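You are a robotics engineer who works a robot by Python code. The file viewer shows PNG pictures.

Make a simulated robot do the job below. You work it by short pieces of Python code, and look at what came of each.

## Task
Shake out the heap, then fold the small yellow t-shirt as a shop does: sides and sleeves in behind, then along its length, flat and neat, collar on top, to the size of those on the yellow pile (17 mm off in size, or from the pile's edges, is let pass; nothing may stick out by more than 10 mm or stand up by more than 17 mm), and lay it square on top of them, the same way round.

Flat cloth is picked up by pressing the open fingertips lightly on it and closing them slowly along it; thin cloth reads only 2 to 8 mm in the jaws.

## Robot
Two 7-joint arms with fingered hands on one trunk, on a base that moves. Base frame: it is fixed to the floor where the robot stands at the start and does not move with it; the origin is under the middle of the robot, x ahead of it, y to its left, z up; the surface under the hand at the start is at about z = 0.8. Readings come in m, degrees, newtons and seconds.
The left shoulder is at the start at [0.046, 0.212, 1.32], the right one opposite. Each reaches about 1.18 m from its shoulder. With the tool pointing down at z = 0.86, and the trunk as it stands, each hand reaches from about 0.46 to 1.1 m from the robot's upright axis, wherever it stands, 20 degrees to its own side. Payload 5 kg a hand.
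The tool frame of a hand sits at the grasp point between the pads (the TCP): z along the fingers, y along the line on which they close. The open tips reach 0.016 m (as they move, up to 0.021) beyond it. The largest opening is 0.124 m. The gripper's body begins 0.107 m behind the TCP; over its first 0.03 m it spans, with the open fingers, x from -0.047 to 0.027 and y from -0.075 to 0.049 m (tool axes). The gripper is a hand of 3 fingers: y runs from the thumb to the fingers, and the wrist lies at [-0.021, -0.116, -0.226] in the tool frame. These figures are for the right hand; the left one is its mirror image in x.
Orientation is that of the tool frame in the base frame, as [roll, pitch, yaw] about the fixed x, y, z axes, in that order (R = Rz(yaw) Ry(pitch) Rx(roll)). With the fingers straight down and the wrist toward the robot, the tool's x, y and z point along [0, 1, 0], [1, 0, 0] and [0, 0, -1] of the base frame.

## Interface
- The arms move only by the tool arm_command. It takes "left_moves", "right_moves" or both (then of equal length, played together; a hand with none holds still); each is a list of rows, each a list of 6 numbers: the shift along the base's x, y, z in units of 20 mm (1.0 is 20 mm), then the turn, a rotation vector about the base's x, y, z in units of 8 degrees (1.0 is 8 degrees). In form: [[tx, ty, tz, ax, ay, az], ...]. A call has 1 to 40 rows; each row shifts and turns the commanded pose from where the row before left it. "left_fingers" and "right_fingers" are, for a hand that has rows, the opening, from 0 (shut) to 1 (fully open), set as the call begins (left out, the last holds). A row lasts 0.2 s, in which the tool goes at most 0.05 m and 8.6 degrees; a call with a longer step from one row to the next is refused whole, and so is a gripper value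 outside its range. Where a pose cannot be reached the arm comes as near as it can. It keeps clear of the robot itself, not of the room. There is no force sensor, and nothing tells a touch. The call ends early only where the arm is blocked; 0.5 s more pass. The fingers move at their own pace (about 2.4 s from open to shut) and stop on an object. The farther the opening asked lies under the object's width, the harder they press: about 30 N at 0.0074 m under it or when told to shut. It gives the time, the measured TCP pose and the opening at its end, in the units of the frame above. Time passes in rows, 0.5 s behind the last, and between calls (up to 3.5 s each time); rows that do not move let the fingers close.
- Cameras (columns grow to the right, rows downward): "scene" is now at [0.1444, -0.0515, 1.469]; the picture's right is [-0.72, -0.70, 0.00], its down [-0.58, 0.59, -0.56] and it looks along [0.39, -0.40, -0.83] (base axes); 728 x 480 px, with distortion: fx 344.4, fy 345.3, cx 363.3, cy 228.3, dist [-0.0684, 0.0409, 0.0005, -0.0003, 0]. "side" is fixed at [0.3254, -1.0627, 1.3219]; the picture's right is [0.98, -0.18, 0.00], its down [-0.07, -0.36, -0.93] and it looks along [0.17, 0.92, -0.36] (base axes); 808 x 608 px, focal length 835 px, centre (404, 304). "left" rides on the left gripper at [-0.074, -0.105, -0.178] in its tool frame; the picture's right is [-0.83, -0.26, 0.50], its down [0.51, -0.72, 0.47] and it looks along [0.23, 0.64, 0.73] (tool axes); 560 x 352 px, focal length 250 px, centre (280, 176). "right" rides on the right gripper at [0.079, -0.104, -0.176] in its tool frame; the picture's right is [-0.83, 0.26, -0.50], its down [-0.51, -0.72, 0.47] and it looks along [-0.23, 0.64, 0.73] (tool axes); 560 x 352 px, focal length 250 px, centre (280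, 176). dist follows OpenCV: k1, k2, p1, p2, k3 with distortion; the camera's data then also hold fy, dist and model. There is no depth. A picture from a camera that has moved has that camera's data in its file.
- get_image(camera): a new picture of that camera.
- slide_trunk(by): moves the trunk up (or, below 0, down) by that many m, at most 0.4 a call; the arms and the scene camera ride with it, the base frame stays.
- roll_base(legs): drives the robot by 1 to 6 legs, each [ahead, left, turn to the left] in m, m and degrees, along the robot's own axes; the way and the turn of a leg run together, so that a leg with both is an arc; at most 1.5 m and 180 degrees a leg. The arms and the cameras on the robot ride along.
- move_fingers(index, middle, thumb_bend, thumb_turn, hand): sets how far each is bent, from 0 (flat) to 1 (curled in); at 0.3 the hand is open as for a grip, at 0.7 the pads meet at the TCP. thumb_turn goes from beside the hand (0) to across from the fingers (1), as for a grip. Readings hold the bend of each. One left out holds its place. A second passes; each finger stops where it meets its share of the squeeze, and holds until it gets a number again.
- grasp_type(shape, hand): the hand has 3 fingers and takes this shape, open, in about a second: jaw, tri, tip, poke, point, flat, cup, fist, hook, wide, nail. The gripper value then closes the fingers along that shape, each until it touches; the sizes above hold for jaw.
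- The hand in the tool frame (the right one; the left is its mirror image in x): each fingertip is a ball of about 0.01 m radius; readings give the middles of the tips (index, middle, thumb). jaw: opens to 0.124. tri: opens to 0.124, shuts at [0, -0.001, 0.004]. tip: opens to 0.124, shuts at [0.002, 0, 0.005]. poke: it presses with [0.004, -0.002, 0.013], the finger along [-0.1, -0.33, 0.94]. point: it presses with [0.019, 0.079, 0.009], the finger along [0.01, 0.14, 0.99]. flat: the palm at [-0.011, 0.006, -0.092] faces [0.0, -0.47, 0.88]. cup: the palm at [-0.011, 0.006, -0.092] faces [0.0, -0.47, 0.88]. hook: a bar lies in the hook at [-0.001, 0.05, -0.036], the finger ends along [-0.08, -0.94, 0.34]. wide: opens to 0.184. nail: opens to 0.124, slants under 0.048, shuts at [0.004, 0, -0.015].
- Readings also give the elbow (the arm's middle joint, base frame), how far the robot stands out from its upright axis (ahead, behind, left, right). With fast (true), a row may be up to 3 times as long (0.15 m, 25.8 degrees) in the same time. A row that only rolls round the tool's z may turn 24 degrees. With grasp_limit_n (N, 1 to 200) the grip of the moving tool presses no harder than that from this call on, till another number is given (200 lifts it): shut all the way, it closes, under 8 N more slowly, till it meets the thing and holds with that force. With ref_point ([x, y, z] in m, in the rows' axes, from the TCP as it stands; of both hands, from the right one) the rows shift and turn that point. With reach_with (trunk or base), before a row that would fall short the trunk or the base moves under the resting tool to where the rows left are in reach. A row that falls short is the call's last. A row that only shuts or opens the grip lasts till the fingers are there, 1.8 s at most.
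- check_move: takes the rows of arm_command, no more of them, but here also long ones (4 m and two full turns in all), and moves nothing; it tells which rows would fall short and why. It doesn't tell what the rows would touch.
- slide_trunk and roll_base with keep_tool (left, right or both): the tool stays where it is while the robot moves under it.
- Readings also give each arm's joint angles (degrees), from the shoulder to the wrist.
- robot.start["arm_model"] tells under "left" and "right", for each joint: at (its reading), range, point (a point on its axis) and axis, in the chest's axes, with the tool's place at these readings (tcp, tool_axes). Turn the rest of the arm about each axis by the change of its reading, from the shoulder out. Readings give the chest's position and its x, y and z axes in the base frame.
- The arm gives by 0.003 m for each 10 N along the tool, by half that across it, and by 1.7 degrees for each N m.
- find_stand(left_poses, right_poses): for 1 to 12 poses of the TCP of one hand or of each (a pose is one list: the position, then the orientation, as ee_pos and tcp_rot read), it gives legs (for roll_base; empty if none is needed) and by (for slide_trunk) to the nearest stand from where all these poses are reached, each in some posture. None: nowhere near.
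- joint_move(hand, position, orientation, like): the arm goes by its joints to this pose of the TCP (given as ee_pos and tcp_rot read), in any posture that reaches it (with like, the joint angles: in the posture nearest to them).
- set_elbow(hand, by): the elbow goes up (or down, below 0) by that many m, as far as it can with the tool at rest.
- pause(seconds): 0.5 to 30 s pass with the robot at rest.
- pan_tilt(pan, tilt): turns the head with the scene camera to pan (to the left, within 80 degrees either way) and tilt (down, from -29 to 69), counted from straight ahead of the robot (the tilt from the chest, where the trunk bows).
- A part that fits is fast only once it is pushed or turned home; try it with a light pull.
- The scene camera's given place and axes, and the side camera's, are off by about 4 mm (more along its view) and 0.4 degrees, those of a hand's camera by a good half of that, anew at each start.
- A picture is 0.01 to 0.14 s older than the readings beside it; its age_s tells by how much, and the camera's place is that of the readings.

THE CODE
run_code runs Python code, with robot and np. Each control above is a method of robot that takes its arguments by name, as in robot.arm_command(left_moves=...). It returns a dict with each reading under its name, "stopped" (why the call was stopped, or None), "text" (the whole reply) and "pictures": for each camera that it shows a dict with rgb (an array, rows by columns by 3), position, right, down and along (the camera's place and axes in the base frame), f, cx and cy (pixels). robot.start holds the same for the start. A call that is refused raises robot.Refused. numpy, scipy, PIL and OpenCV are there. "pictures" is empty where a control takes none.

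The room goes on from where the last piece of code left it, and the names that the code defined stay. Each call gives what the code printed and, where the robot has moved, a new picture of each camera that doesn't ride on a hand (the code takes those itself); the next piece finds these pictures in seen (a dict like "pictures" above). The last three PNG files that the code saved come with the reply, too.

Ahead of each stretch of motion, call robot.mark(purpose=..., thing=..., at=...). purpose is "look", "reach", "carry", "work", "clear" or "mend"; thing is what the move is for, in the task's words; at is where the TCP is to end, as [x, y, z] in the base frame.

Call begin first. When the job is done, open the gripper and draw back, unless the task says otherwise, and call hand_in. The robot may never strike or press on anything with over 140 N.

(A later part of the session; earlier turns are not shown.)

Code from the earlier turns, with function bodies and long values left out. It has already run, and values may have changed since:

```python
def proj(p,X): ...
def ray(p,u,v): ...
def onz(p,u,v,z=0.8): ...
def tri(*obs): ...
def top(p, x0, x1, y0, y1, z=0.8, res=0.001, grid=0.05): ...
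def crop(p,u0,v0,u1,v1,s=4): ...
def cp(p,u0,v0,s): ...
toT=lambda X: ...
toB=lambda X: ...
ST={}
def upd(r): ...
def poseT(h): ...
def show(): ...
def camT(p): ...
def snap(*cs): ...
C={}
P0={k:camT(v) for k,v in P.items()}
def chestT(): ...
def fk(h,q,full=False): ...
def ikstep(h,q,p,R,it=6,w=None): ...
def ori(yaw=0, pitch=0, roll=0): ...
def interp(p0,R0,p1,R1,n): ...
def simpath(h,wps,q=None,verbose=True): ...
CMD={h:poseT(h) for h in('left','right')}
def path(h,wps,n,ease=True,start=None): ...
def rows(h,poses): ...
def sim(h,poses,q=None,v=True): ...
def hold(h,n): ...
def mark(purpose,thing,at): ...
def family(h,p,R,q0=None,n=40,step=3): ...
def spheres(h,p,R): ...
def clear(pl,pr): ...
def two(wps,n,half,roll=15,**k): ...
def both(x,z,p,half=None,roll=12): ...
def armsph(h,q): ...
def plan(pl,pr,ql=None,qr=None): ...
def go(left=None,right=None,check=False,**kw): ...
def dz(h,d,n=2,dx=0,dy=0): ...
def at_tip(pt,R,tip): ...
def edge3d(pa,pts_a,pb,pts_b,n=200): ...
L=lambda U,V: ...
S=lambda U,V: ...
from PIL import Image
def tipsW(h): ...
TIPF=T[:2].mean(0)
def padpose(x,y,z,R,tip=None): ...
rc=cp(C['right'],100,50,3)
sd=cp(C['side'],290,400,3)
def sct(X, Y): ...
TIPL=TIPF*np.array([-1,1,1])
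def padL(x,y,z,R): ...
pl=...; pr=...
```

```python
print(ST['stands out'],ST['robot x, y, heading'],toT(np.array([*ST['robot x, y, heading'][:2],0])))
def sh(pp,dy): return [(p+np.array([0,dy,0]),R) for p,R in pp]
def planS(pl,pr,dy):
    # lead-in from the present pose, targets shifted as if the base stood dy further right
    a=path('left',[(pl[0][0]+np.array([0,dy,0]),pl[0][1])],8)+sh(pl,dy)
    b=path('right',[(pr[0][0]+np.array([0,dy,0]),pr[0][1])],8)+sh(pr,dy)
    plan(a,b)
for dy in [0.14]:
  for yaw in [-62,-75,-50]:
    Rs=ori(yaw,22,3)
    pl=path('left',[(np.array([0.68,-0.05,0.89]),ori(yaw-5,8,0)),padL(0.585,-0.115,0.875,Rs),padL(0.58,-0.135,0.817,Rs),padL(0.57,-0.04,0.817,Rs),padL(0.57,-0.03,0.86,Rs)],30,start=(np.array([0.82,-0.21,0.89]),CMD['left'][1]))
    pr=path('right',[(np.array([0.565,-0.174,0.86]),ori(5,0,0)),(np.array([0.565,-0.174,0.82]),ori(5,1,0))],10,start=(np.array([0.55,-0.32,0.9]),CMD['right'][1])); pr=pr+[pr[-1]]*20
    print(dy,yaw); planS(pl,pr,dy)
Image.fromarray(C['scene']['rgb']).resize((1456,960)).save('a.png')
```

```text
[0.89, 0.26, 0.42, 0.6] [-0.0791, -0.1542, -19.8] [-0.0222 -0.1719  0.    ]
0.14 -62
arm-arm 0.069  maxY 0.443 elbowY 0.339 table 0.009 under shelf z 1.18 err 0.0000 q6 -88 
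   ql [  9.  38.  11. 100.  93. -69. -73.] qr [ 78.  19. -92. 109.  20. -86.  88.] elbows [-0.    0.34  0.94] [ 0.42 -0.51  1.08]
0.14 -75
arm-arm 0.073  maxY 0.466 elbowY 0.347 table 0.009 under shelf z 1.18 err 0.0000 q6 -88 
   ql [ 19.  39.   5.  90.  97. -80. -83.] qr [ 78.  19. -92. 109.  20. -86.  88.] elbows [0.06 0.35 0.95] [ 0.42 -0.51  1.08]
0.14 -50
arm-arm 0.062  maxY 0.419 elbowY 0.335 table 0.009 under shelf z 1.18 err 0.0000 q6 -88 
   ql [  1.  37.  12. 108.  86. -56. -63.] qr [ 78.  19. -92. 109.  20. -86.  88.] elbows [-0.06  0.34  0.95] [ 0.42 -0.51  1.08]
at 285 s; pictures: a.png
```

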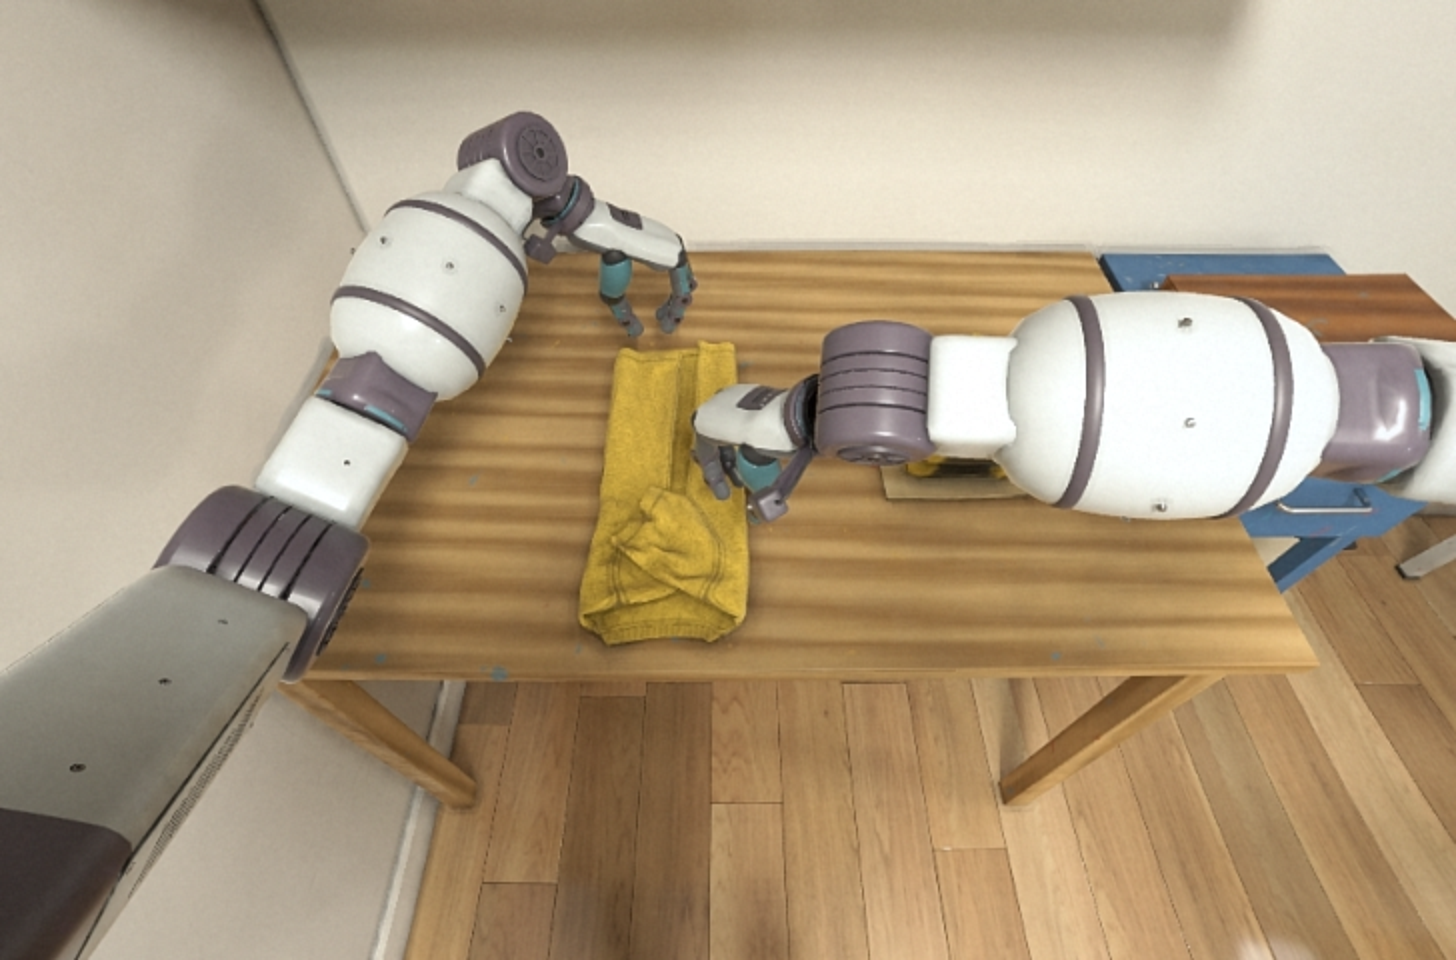

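```python
mark('reach','right sleeve of the yellow t-shirt',[0.55,-0.18,0.90])
old={h:poseT(h) for h in ['left','right']}
r=robot.roll_base(legs=[[0,-0.14,0]],keep_tool='right'); upd(r); show()
for h in ['left','right']:
    p,R=poseT(h); CMD[h]=(CMD[h][0]+p-old[h][0],R@old[h][1].T@CMD[h][1])
r=robot.move_fingers(index=0.0,middle=0.0,thumb_bend=0.32,thumb_turn=0.0,hand='left'); upd(r)
print(ST['left_fingertips'],ST['left_bend'],CMD['left'][0],CMD['right'][0])
snap('scene','side')
top(C['scene'],0.42,0.92,-0.34,0.12,res=0.0005,z=0.81).save('c.png')
```

```text
t 288.3 stopped None base [-0.1218, -0.287, -19.8] chest [ 0.0067 -0.3118  1.3262]
left p [ 0.821  -0.2119  0.8895] y [ 0.34 -0.94 -0.  ] z [ 0.  0. -1.] gap 0.019 elbow [0.385 0.027 1.027] q [65.5, 17.4, -28.6, 68.4, 61.3, -81.0, -49.3]
right p [ 0.549  -0.1812  0.8982] y [ 0.77  0.64 -0.  ] z [-0.01  0.   -1.  ] gap 0.0208 elbow [ 0.435 -0.712  1.155] q [86.8, 27.6, -91.9, 115.8, 37.5, -64.7, 56.7]
[[-0.0118, 0.0753, 0.0024], [0.0157, 0.0751, 0.0065], [-0.038, -0.0715, -0.0014]] [0.29, 0.28, 0.33, 0.79] [ 0.8197 -0.2111  0.8902] [ 0.5489 -0.181   0.8997]
at 289 s; pictures: scene, side, c.png
```

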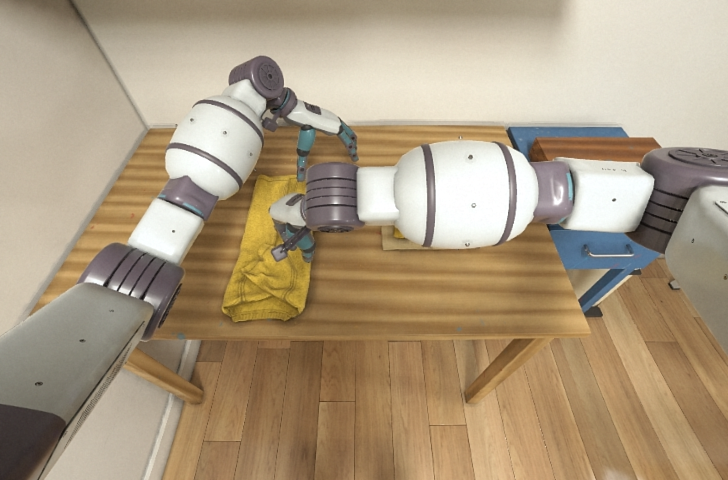

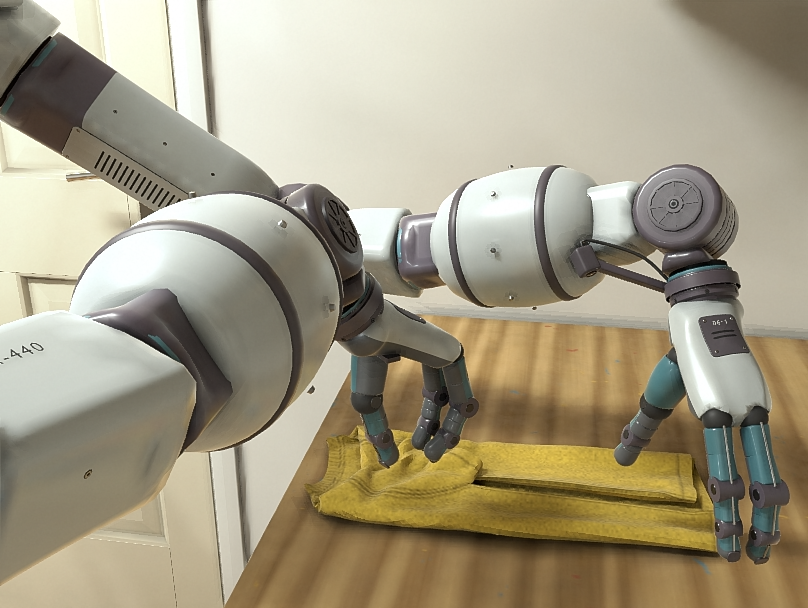

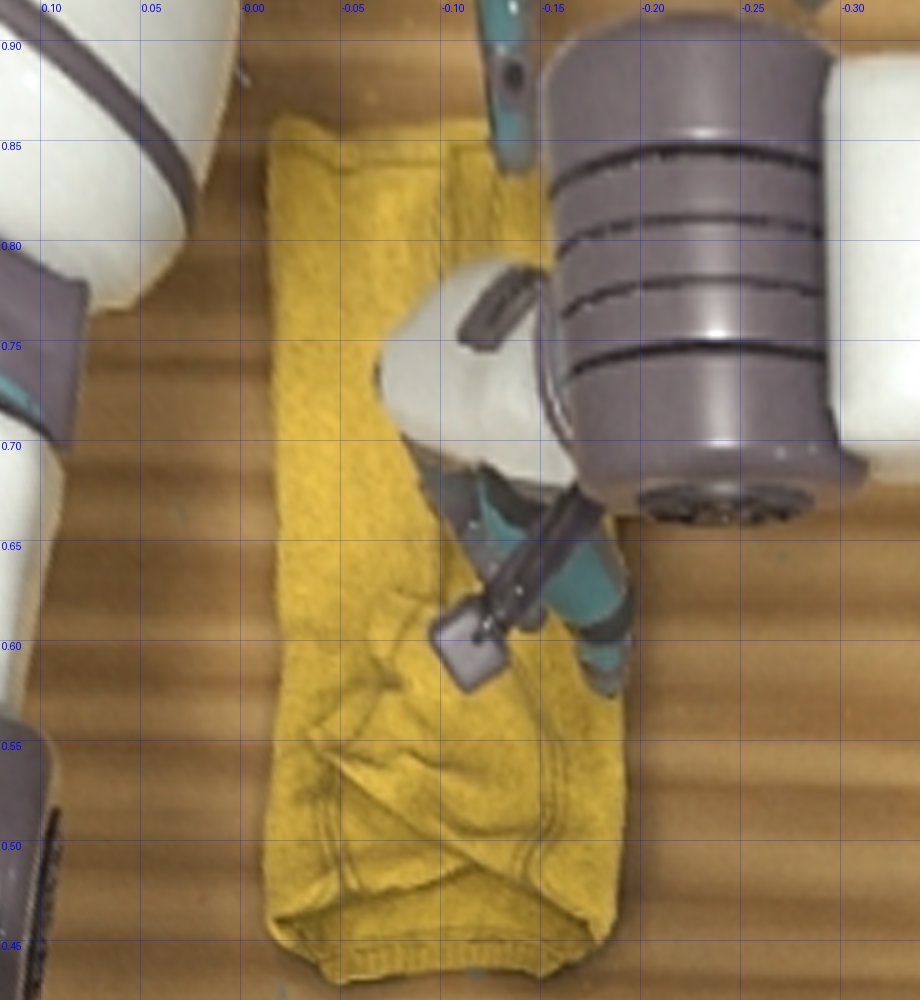

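```python
Rs=ori(-60,22,3); Rp=ori(3,1.3,0)
pl=path('left',[(np.array([0.72,-0.05,0.885]),ori(-66,10,1)),padL(0.59,-0.09,0.89,Rs),padL(0.582,-0.122,0.866,Rs)],16)
pr=path('right',[(np.array([0.565,-0.166,0.868]),Rp),(np.array([0.565,-0.166,0.823]),Rp)],12); pr=pr+[pr[-1]]*4
plan(pl,pr)
mark('work','right sleeve of the yellow t-shirt',[0.565,-0.166,0.823])
go(left=pl,right=pr,rf=0.7)
print(tipsW('left'),tipsW('right'))
snap('scene','side','right')
crop(C['right'],0,0,560,352,2).save('a.png')
crop(C['side'],280,380,600,600,4).save('b.png')
top(C['scene'],0.42,0.92,-0.34,0.12,res=0.0005,z=0.81).save('c.png')
```

```text
arm-arm 0.056  maxY 0.259 elbowY 0.194 table 0.058 under shelf z 1.18 err 0.0000 q6 -91 
   ql [ 10.  33.   5. 108.  83. -63. -63.] qr [ 77.  18. -92. 108.  20. -88.  89.] elbows [0.   0.17 0.92] [ 0.42 -0.64  1.08]
left meas-cmd mm [ 1.6 -0.2 -0.8] deg [ 0.3 -0.1  0.3] tips [[-0.0154, 0.1209, -0.0324], [0.0149, 0.1316, -0.0238], [-0.1341, -0.0321, -0.0962]] bend [0.0, 0.0, 0.32, 0.01]
right meas-cmd mm [ 0.1  0.  -1. ] deg [-0.   0.1 -0.1] tips [[0.0081, 0.0531, 0.0053], [-0.0165, 0.0532, 0.0039], [-0.0007, -0.0536, 0.0024]] bend [0.42, 0.42, 0.43, 0.99]
t 293.2 stopped None base [-0.1218, -0.2869, -19.8] chest [ 0.0067 -0.3112  1.326 ]
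left p [ 0.5324 -0.0297  0.7935] y [ 0.47 -0.8   0.37] z [ 0.23 -0.29 -0.93] gap 0.1882 elbow [0.003 0.164 0.919] q [10.3, 33.0, 5.0, 107.8, 82.0, -63.4, -62.7]
right p [ 0.5651 -0.166   0.822 ] y [1.   0.05 0.02] z [ 0.02  0.   -1.  ] gap 0.085 elbow [ 0.422 -0.635  1.074] q [77.0, 17.8, -91.6, 107.9, 19.7, -87.7, 89.2]
[[ 0.5682 -0.1253  0.8676]
 [ 0.601  -0.1206  0.8652]
 [ 0.3805 -0.0456  0.8638]] [[ 0.6179 -0.1552  0.8178]
 [ 0.6192 -0.1798  0.8192]
 [ 0.5117 -0.1694  0.8185]]
at 293 s; pictures: scene, side, a.png, b.png, c.png
```

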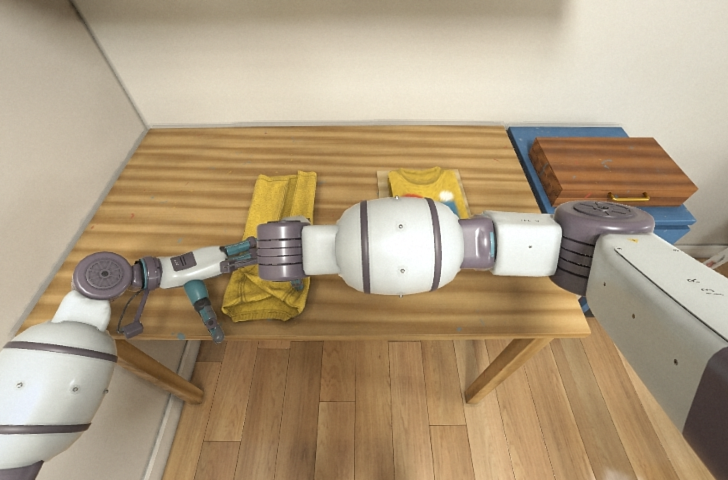

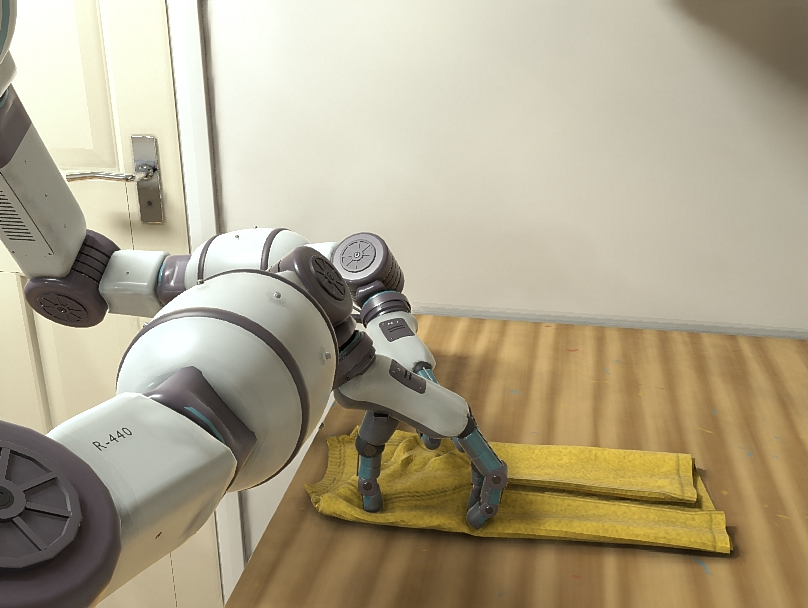

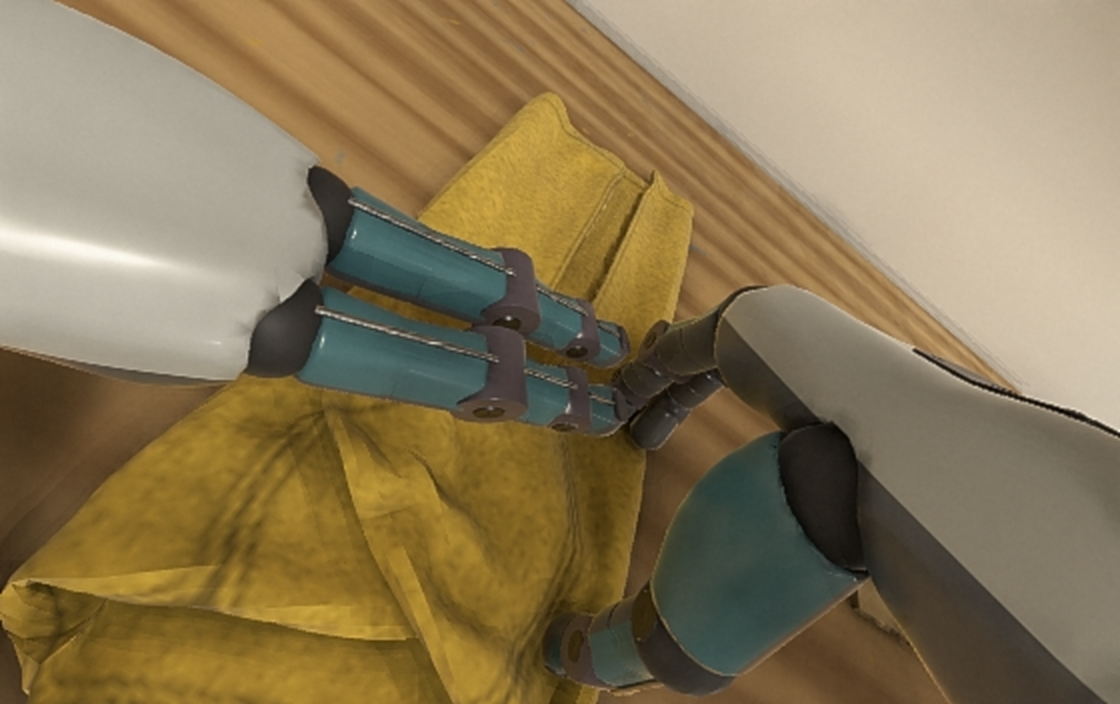

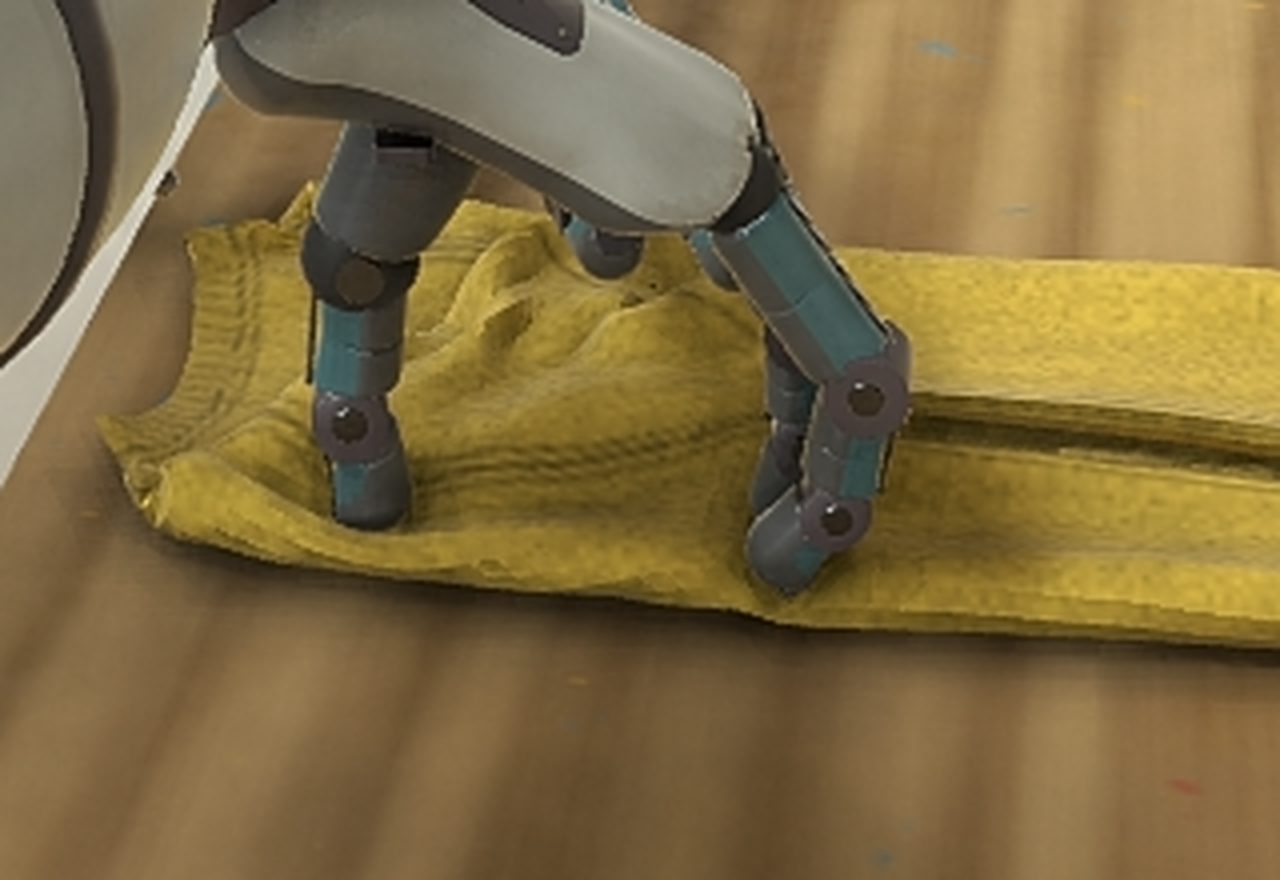

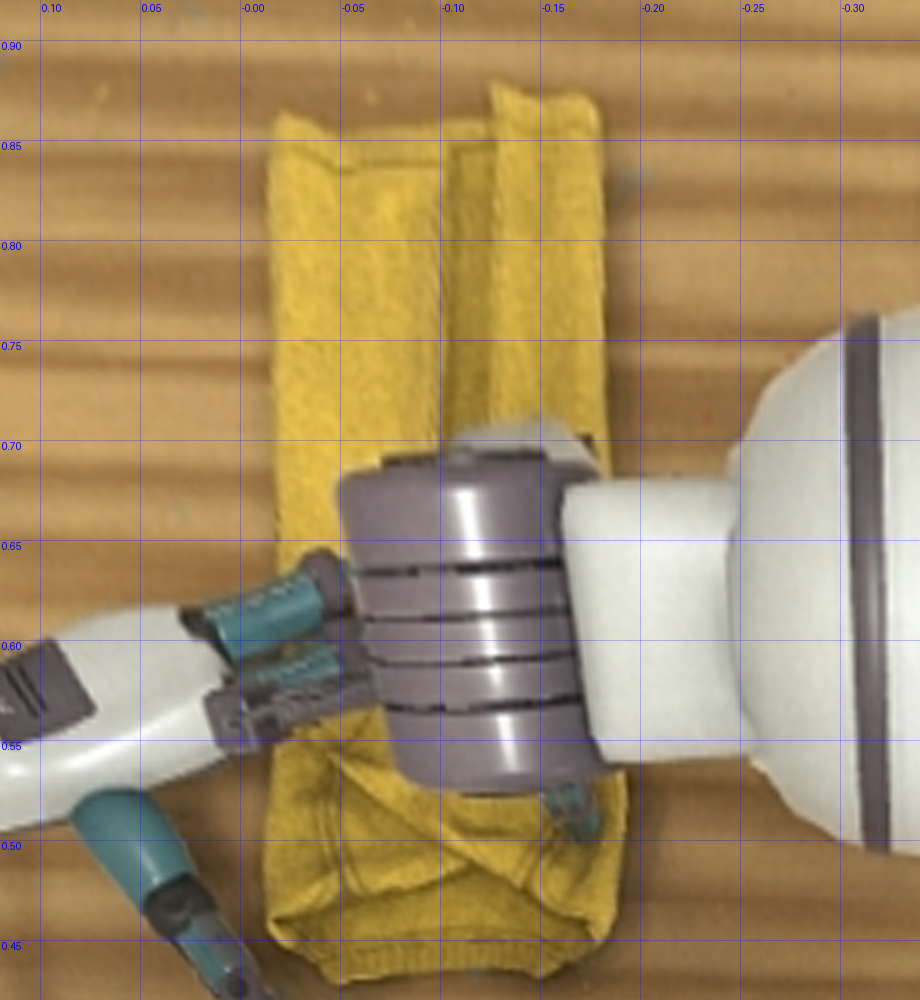

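```python
r=robot.grasp_type(shape='flat',hand='left'); upd(r)
r=robot.move_fingers(index=0.0,middle=0.0,hand='left'); upd(r)
print(ST['left_fingertips'],ST['left_bend'],tipsW('left'))
```

```text
[[-0.0161, 0.1188, -0.0293], [0.0149, 0.1316, -0.0238], [-0.0503, 0.0691, -0.0569]] [0.0, 0.0, 0.7, 0.0] [[ 0.5672 -0.125   0.864 ]
 [ 0.6009 -0.1208  0.8653]
 [ 0.5083 -0.0949  0.8694]]
at 295 s; pictures: scene, side
```

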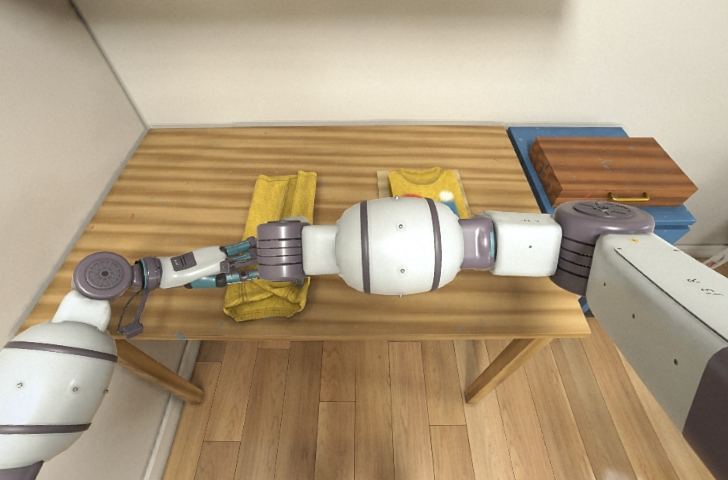

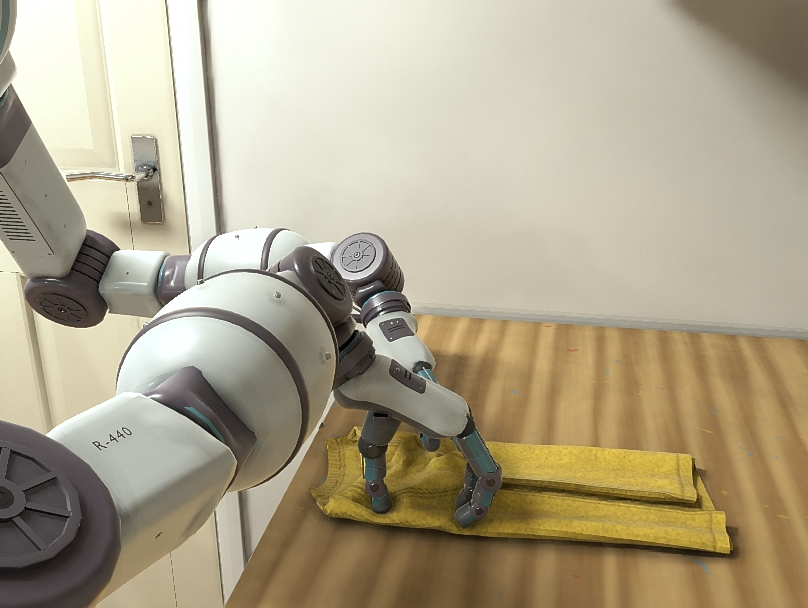

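```python
print(ST['right_finger_gap'],ST['right_fingertips'],tipsW('right'))
pl=path('left',[padL(0.578,-0.128,0.85,Rs),padL(0.576,-0.128,0.8165,Rs)],5)
pr=path('right',[(np.array([0.565,-0.166,0.8195]),Rp)],3); pr=pr+[pr[-1]]*2
go(left=pl,right=pr)
print(tipsW('left'),tipsW('right'))
snap('scene','side','right')
crop(C['right'],0,0,560,352,2).save('a.png')
crop(C['side'],280,380,600,600,4).save('b.png')
```

```text
0.0663 [[0.0077, 0.0398, 0.0056], [-0.0162, 0.0406, 0.0044], [0.0005, -0.0442, 0.0037]] [[ 0.6044 -0.1562  0.8171]
 [ 0.6064 -0.1801  0.8183]
 [ 0.5208 -0.1677  0.8174]]
left meas-cmd mm [ 0.9 -0.3 -0.8] deg [ 0.1 -0.2  0.3] tips [[-0.0161, 0.1187, -0.0308], [0.0149, 0.1316, -0.0238], [-0.0503, 0.0691, -0.0569]] bend [0.0, 0.0, 0.7, 0.0]
right meas-cmd mm [-0.1  0.4  0.6] deg [ 0.1  0.3 -0.1] tips [[0.008, 0.0392, 0.0042], [-0.0162, 0.0402, 0.005], [0.0002, -0.0451, 0.0038]] bend [0.51, 0.51, 0.5, 1.0]
t 296.7 stopped None base [-0.1218, -0.2869, -19.8] chest [ 0.0066 -0.3109  1.3259]
left p [ 0.5257 -0.0358  0.744 ] y [ 0.47 -0.8   0.37] z [ 0.24 -0.29 -0.93] gap 0.0512 elbow [-0.005  0.148  0.91 ] q [9.2, 30.9, 3.4, 103.7, 82.2, -61.2, -68.3]
right p [ 0.5649 -0.1656  0.8201] y [1.   0.05 0.02] z [ 0.02  0.   -1.  ] gap 0.0629 elbow [ 0.422 -0.635  1.073] q [76.8, 17.8, -91.6, 107.7, 19.7, -87.5, 89.1]
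[[ 0.5601 -0.1303  0.8161]
 [ 0.5942 -0.1266  0.816 ]
 [ 0.5016 -0.1006  0.8199]] [[ 0.6037 -0.1557  0.8166]
 [ 0.606  -0.1798  0.8158]
 [ 0.5199 -0.1677  0.8155]]
at 299 s; pictures: scene, side, a.png, b.png
```

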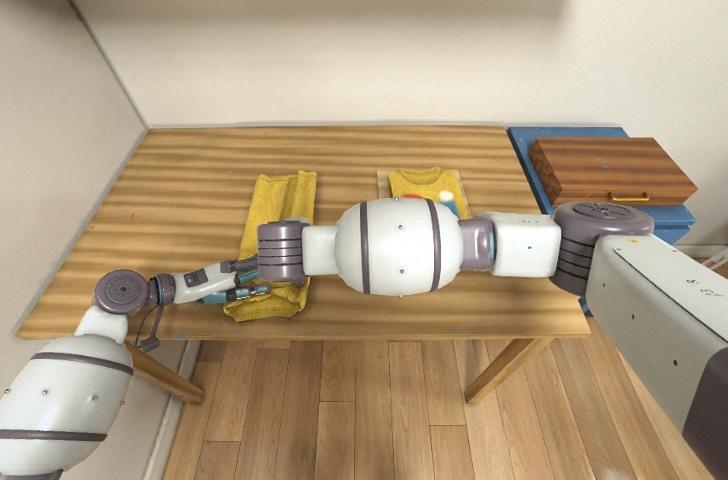

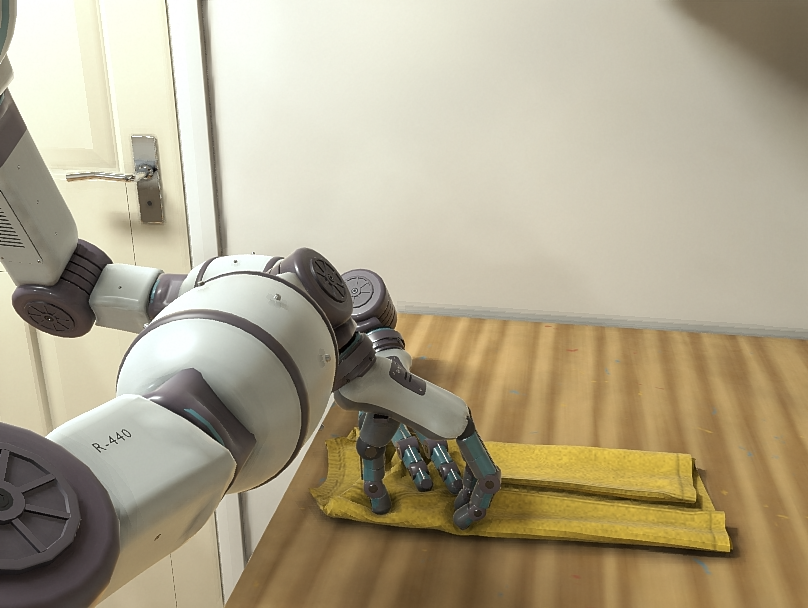

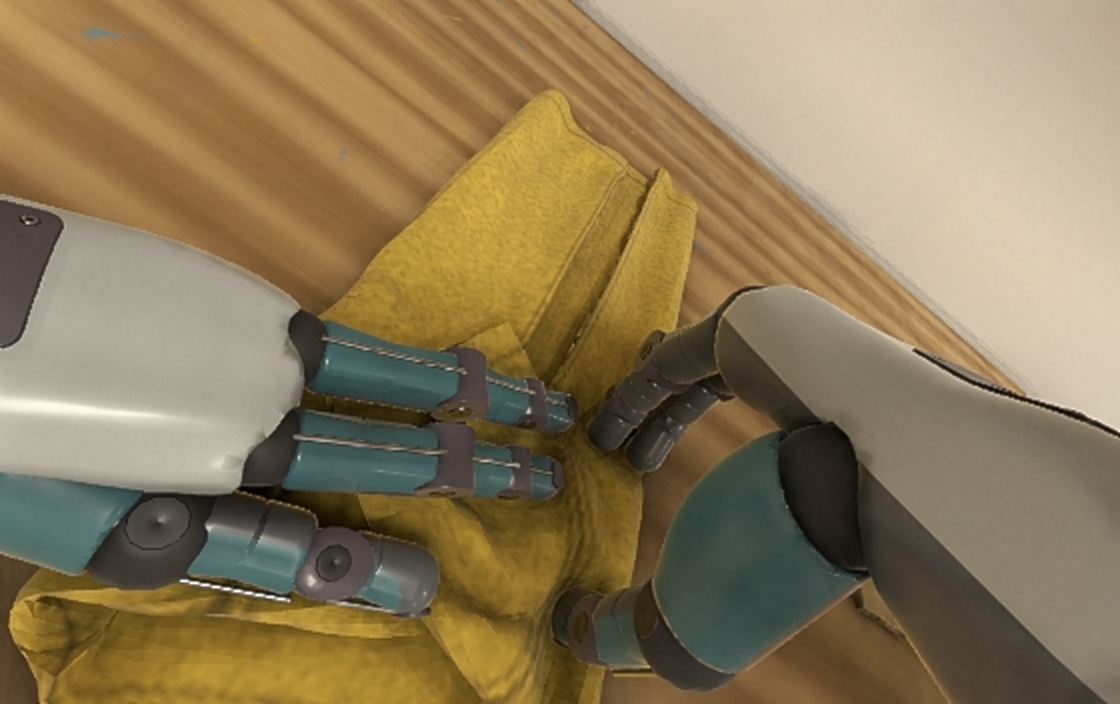

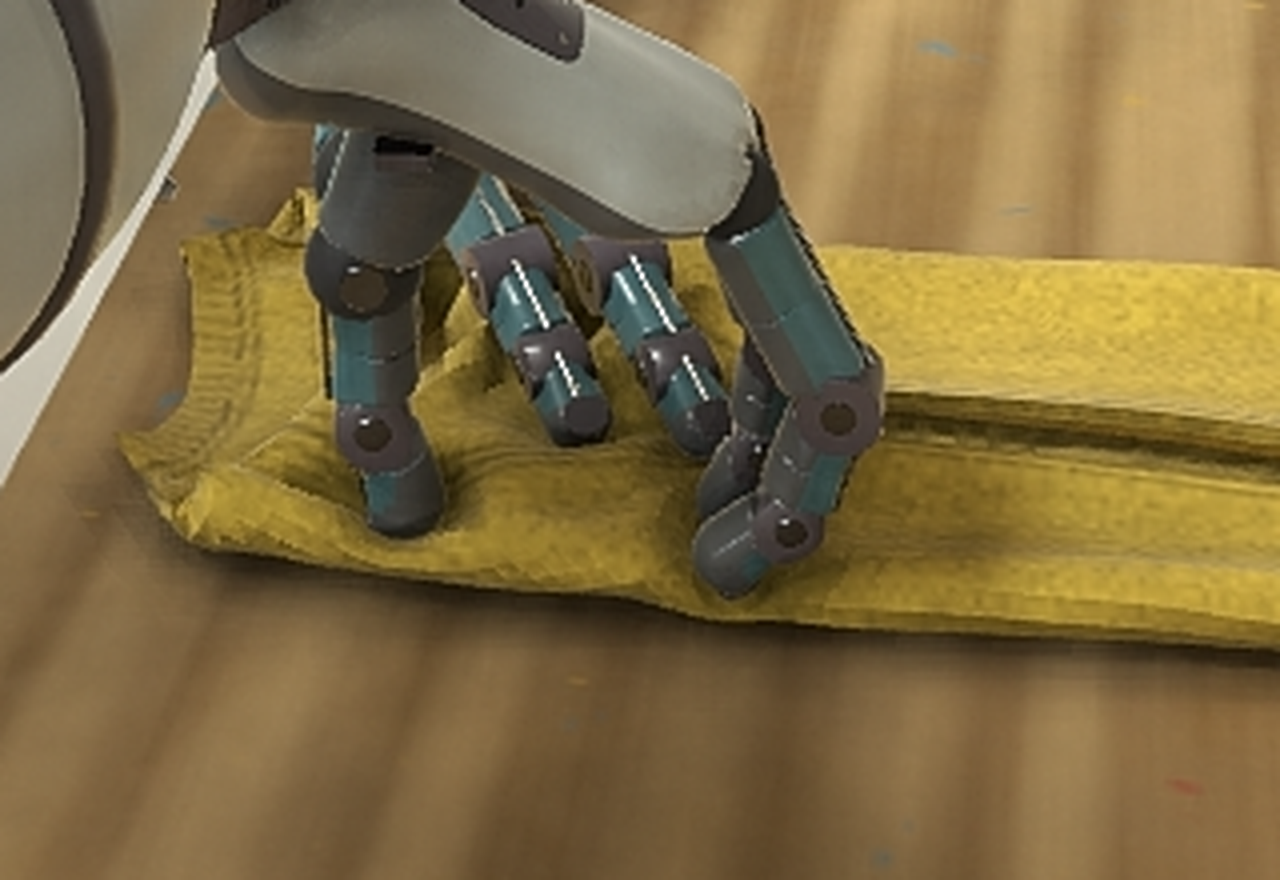

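```python
pl=path('left',[padL(0.576,-0.124,0.8145,Rs),padL(0.572,-0.08,0.8150,Rs),padL(0.562,-0.042,0.8150,Rs),padL(0.558,-0.032,0.83,Rs),padL(0.56,-0.02,0.87,Rs)],14)
mark('work','right sleeve of the yellow t-shirt',pl[-1][0].tolist())
go(left=pl)
print(ST['right_finger_gap'])
mark('clear','right side of the yellow t-shirt',[0.57,-0.20,0.89])
pr=hold('right',2)+path('right',[(np.array([0.566,-0.168,0.85]),Rp),(np.array([0.60,-0.21,0.895]),ori(10,0,0))],6)
go(right=pr,rf=0.72)
snap('scene','side','right','left')
crop(C['right'],0,0,560,352,2).save('a.png')
crop(C['side'],290,400,770,570,3).save('b.png')
top(C['scene'],0.42,0.92,-0.34,0.12,res=0.0005,z=0.81).save('c.png')
```

```text
left meas-cmd mm [ 2.  -0.4 -0.2] deg [ 0.2 -0.3  0.3] tips [[-0.0161, 0.1187, -0.0308], [0.0149, 0.1316, -0.0238], [-0.0503, 0.0691, -0.0569]] bend [0.0, 0.0, 0.7, 0.0]
t 302.6 stopped None base [-0.1218, -0.2869, -19.8] chest [ 0.0068 -0.311   1.3256]
left p [0.5108 0.0721 0.7981] y [ 0.47 -0.8   0.37] z [ 0.24 -0.29 -0.93] gap 0.051 elbow [-0.019  0.199  0.947] q [6.5, 37.7, 13.4, 102.6, 92.3, -67.6, -71.4]
right p [ 0.5648 -0.1656  0.8201] y [1.   0.05 0.02] z [ 0.02  0.   -1.  ] gap 0.0616 elbow [ 0.422 -0.635  1.072] q [76.8, 17.8, -91.5, 107.7, 19.7, -87.6, 89.1]
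0.0616
right meas-cmd mm [ 0.2 -0.6 -0.7] deg [ 0.2  0.  -0.1] tips [[0.0085, 0.0535, 0.0048], [-0.0162, 0.0543, 0.0059], [-0.0004, -0.0562, 0.0038]] bend [0.41, 0.41, 0.41, 0.99]
t 305.2 stopped None base [-0.1218, -0.2869, -19.8] chest [ 0.0064 -0.3115  1.3271]
left p [0.5103 0.0714 0.7974] y [ 0.47 -0.8   0.37] z [ 0.24 -0.29 -0.93] gap 0.051 elbow [-0.02   0.199  0.947] q [6.3, 37.5, 13.3, 102.4, 92.3, -67.6, -71.6]
right p [ 0.6002 -0.2106  0.8943] y [ 0.99  0.17 -0.  ] z [-0.  0. -1.] gap 0.09 elbow [ 0.431 -0.691  1.127] q [82.7, 24.8, -87.4, 112.1, 29.1, -82.7, 78.8]
at 305 s; pictures: scene, side, a.png, b.png, c.png
```

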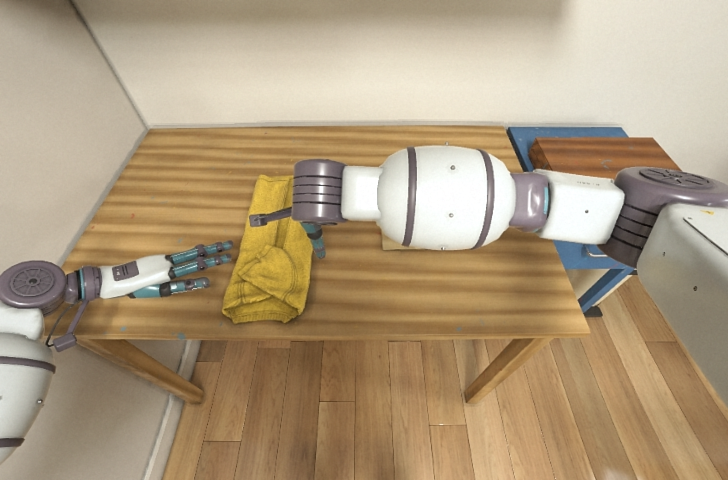

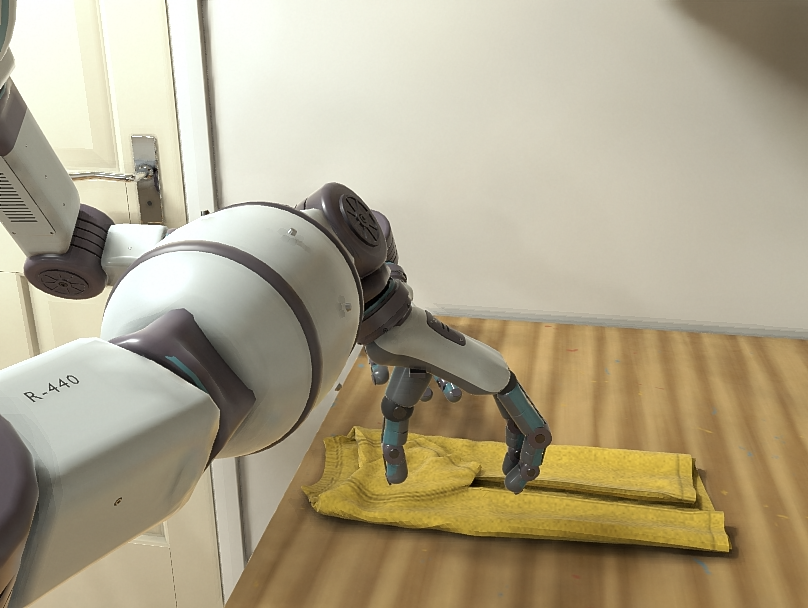

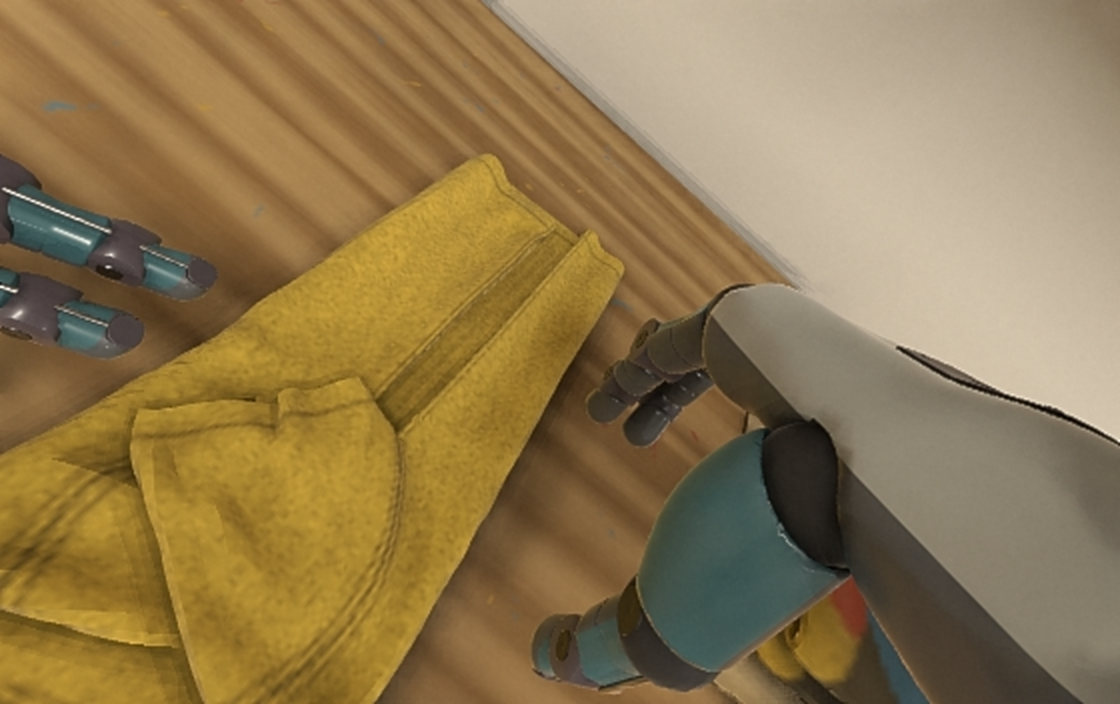

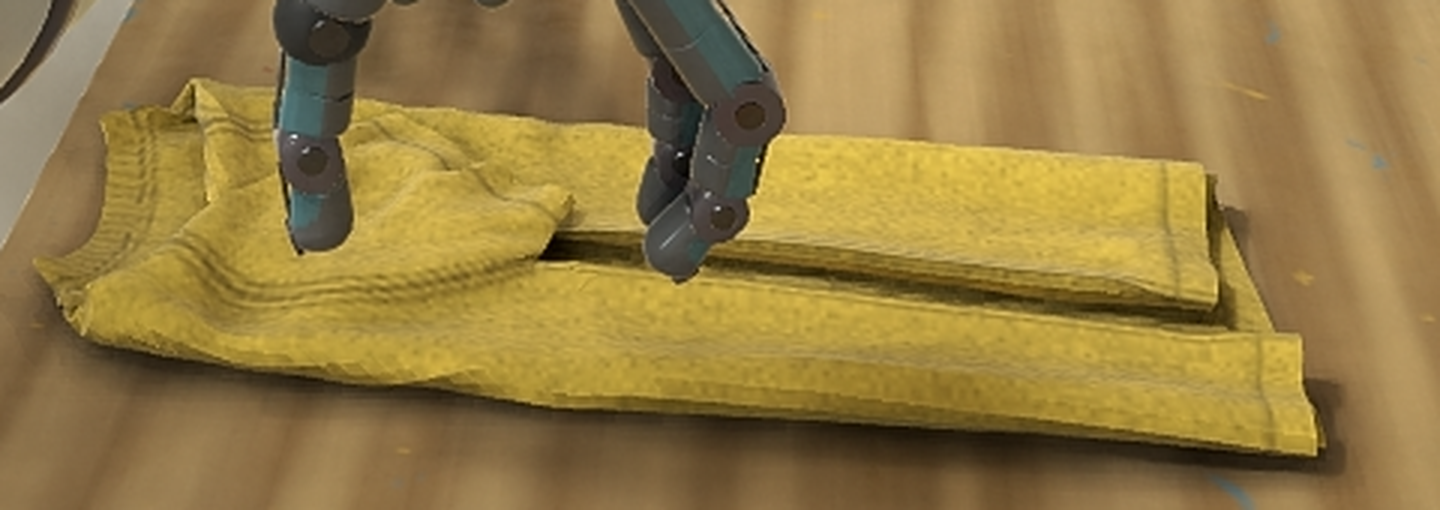

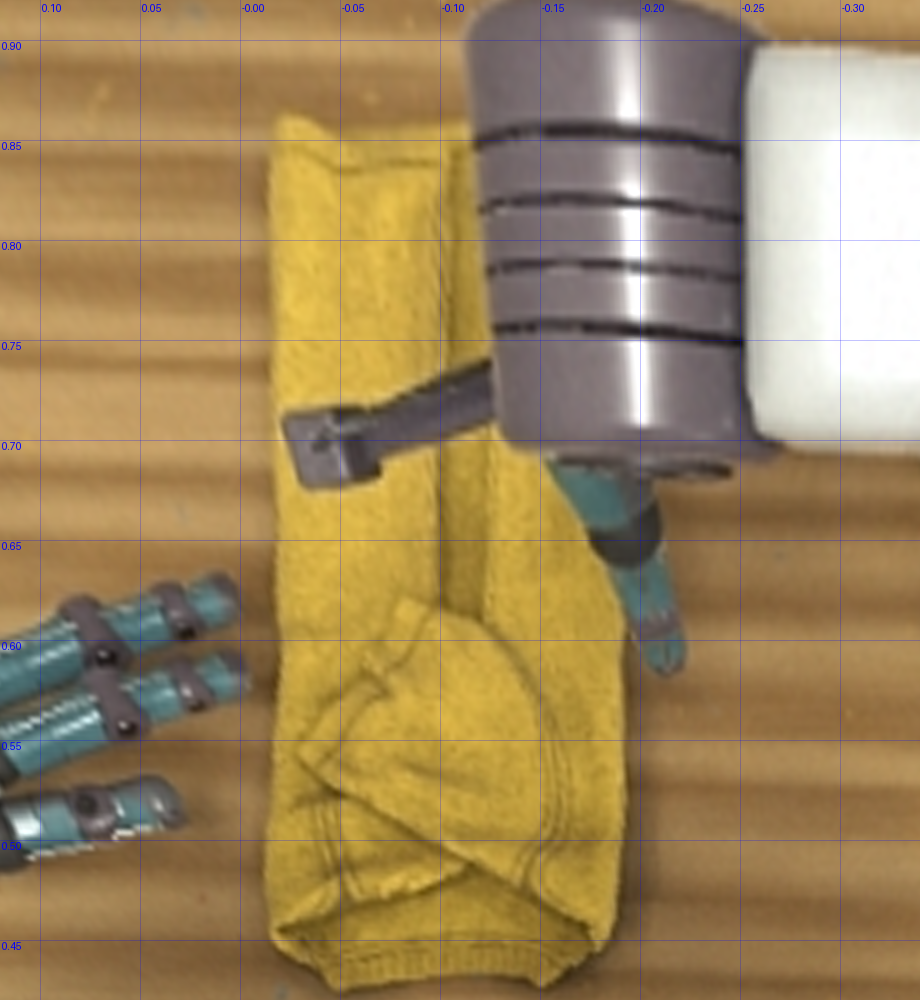

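```python
for yw,rl in [(20,4),(25,0),(15,8)]:
    RL=ori(-yw,0,-rl); RR=ori(yw,0,rl)
    pl=path('left',[(np.array([0.66,0.02,0.885]),ori(-35,5,0)),(np.array([0.84,-0.033,0.87]),RL),(np.array([0.852,-0.037,0.818]),RL)],16)
    pr=path('right',[(np.array([0.85,-0.165,0.87]),RR),(np.array([0.866,-0.158,0.818]),RR)],16)
    pl2=path('left',[(np.array([0.80,-0.037,0.90]),ori(-yw,0,-rl)),(np.array([0.65,-0.037,0.96]),ori(-yw,10,-rl)),(np.array([0.52,-0.037,0.91]),ori(-yw,22,-rl)),(np.array([0.459,-0.037,0.845]),ori(-yw,30,-rl))],20,start=pl[-1])
    pr2=path('right',[(np.array([0.81,-0.158,0.90]),ori(yw,0,rl)),(np.array([0.65,-0.158,0.96]),ori(yw,10,rl)),(np.array([0.515,-0.158,0.91]),ori(yw,22,rl)),(np.array([0.45,-0.158,0.845]),ori(yw,30,rl))],20,start=pr[-1])
    print(yw,rl); plan(pl,pr); plan(pl+pl2,pr+pr2)
    for a,b in [(pl[-1],pr[-1]),(pl2[-1],pr2[-1])]:
        print('   cams',(a[0]+a[1]@np.array([-0.074,-0.105,-0.178])).round(3),(b[0]+b[1]@np.array([0.079,-0.104,-0.176])).round(3))
```

```text
20 4
arm-arm 0.019  maxY 0.299 elbowY 0.219 table 0.075 under shelf z 1.17 err 0.0000 q6 -81 
   ql [ 55.  23. -18.  70.  41. -66. -12.] qr [ 85.   7. -84.  56.  49. -47.  41.] elbows [0.32 0.08 0.99] [ 0.47 -0.54  1.13]
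arm-arm 0.018  maxY 0.299 elbowY 0.219 table 0.075 under shelf z 1.19 err 0.0000 q6 -81 
   ql [-14.  31.  10. 130.  50. -32. -17.] qr [  66.   26. -102.  125.  -26.  -81.   91.] elbows [-0.16  0.15  0.96] [ 0.35 -0.7   1.01]
   cams [ 0.732 -0.059  1.001] [ 0.746 -0.131  0.999]
   cams [ 0.267 -0.032  0.951] [ 0.258 -0.157  0.95 ]
25 0
arm-arm 0.017  maxY 0.299 elbowY 0.219 table 0.075 under shelf z 1.17 err 0.0000 q6 -81 
   ql [ 56.  24. -20.  71.  42. -65. -17.] qr [ 86.   6. -86.  55.  50. -47.  36.] elbows [0.32 0.08 0.99] [ 0.47 -0.54  1.14]
arm-arm 0.016  maxY 0.299 elbowY 0.219 table 0.075 under shelf z 1.19 err 0.0000 q6 -81 
   ql [-14.  32.   9. 130.  52. -31. -21.] qr [  67.   26. -103.  125.  -25.  -80.   87.] elbows [-0.16  0.16  0.96] [ 0.35 -0.7   1.02]
   cams [ 0.726 -0.06   0.996] [ 0.738 -0.13   0.994]
   cams [ 0.265 -0.028  0.947] [ 0.255 -0.162  0.945]
15 8
arm-arm 0.022  maxY 0.299 elbowY 0.219 table 0.075 under shelf z 1.17 err 0.0000 q6 -81 
   ql [ 55.  23. -16.  70.  41. -66.  -7.] qr [ 84.   7. -83.  57.  47. -47.  47.] elbows [0.32 0.08 0.98] [ 0.46 -0.55  1.13]
arm-arm 0.022  maxY 0.299 elbowY 0.219 table 0.075 under shelf z 1.19 err 0.0000 q6 -83 
   ql [-14.  29.  10. 130.  49. -32. -13.] qr [  65.   26. -102.  125.  -27.  -83.   95.] elbows [-0.17  0.14  0.95] [ 0.34 -0.7   1.01]
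   cams [ 0.738 -0.057  1.005] [ 0.752 -0.133  1.003]
   cams [ 0.269 -0.036  0.954] [ 0.26  -0.153  0.953]
at 305 s; pictures: none, as the robot has not moved
```

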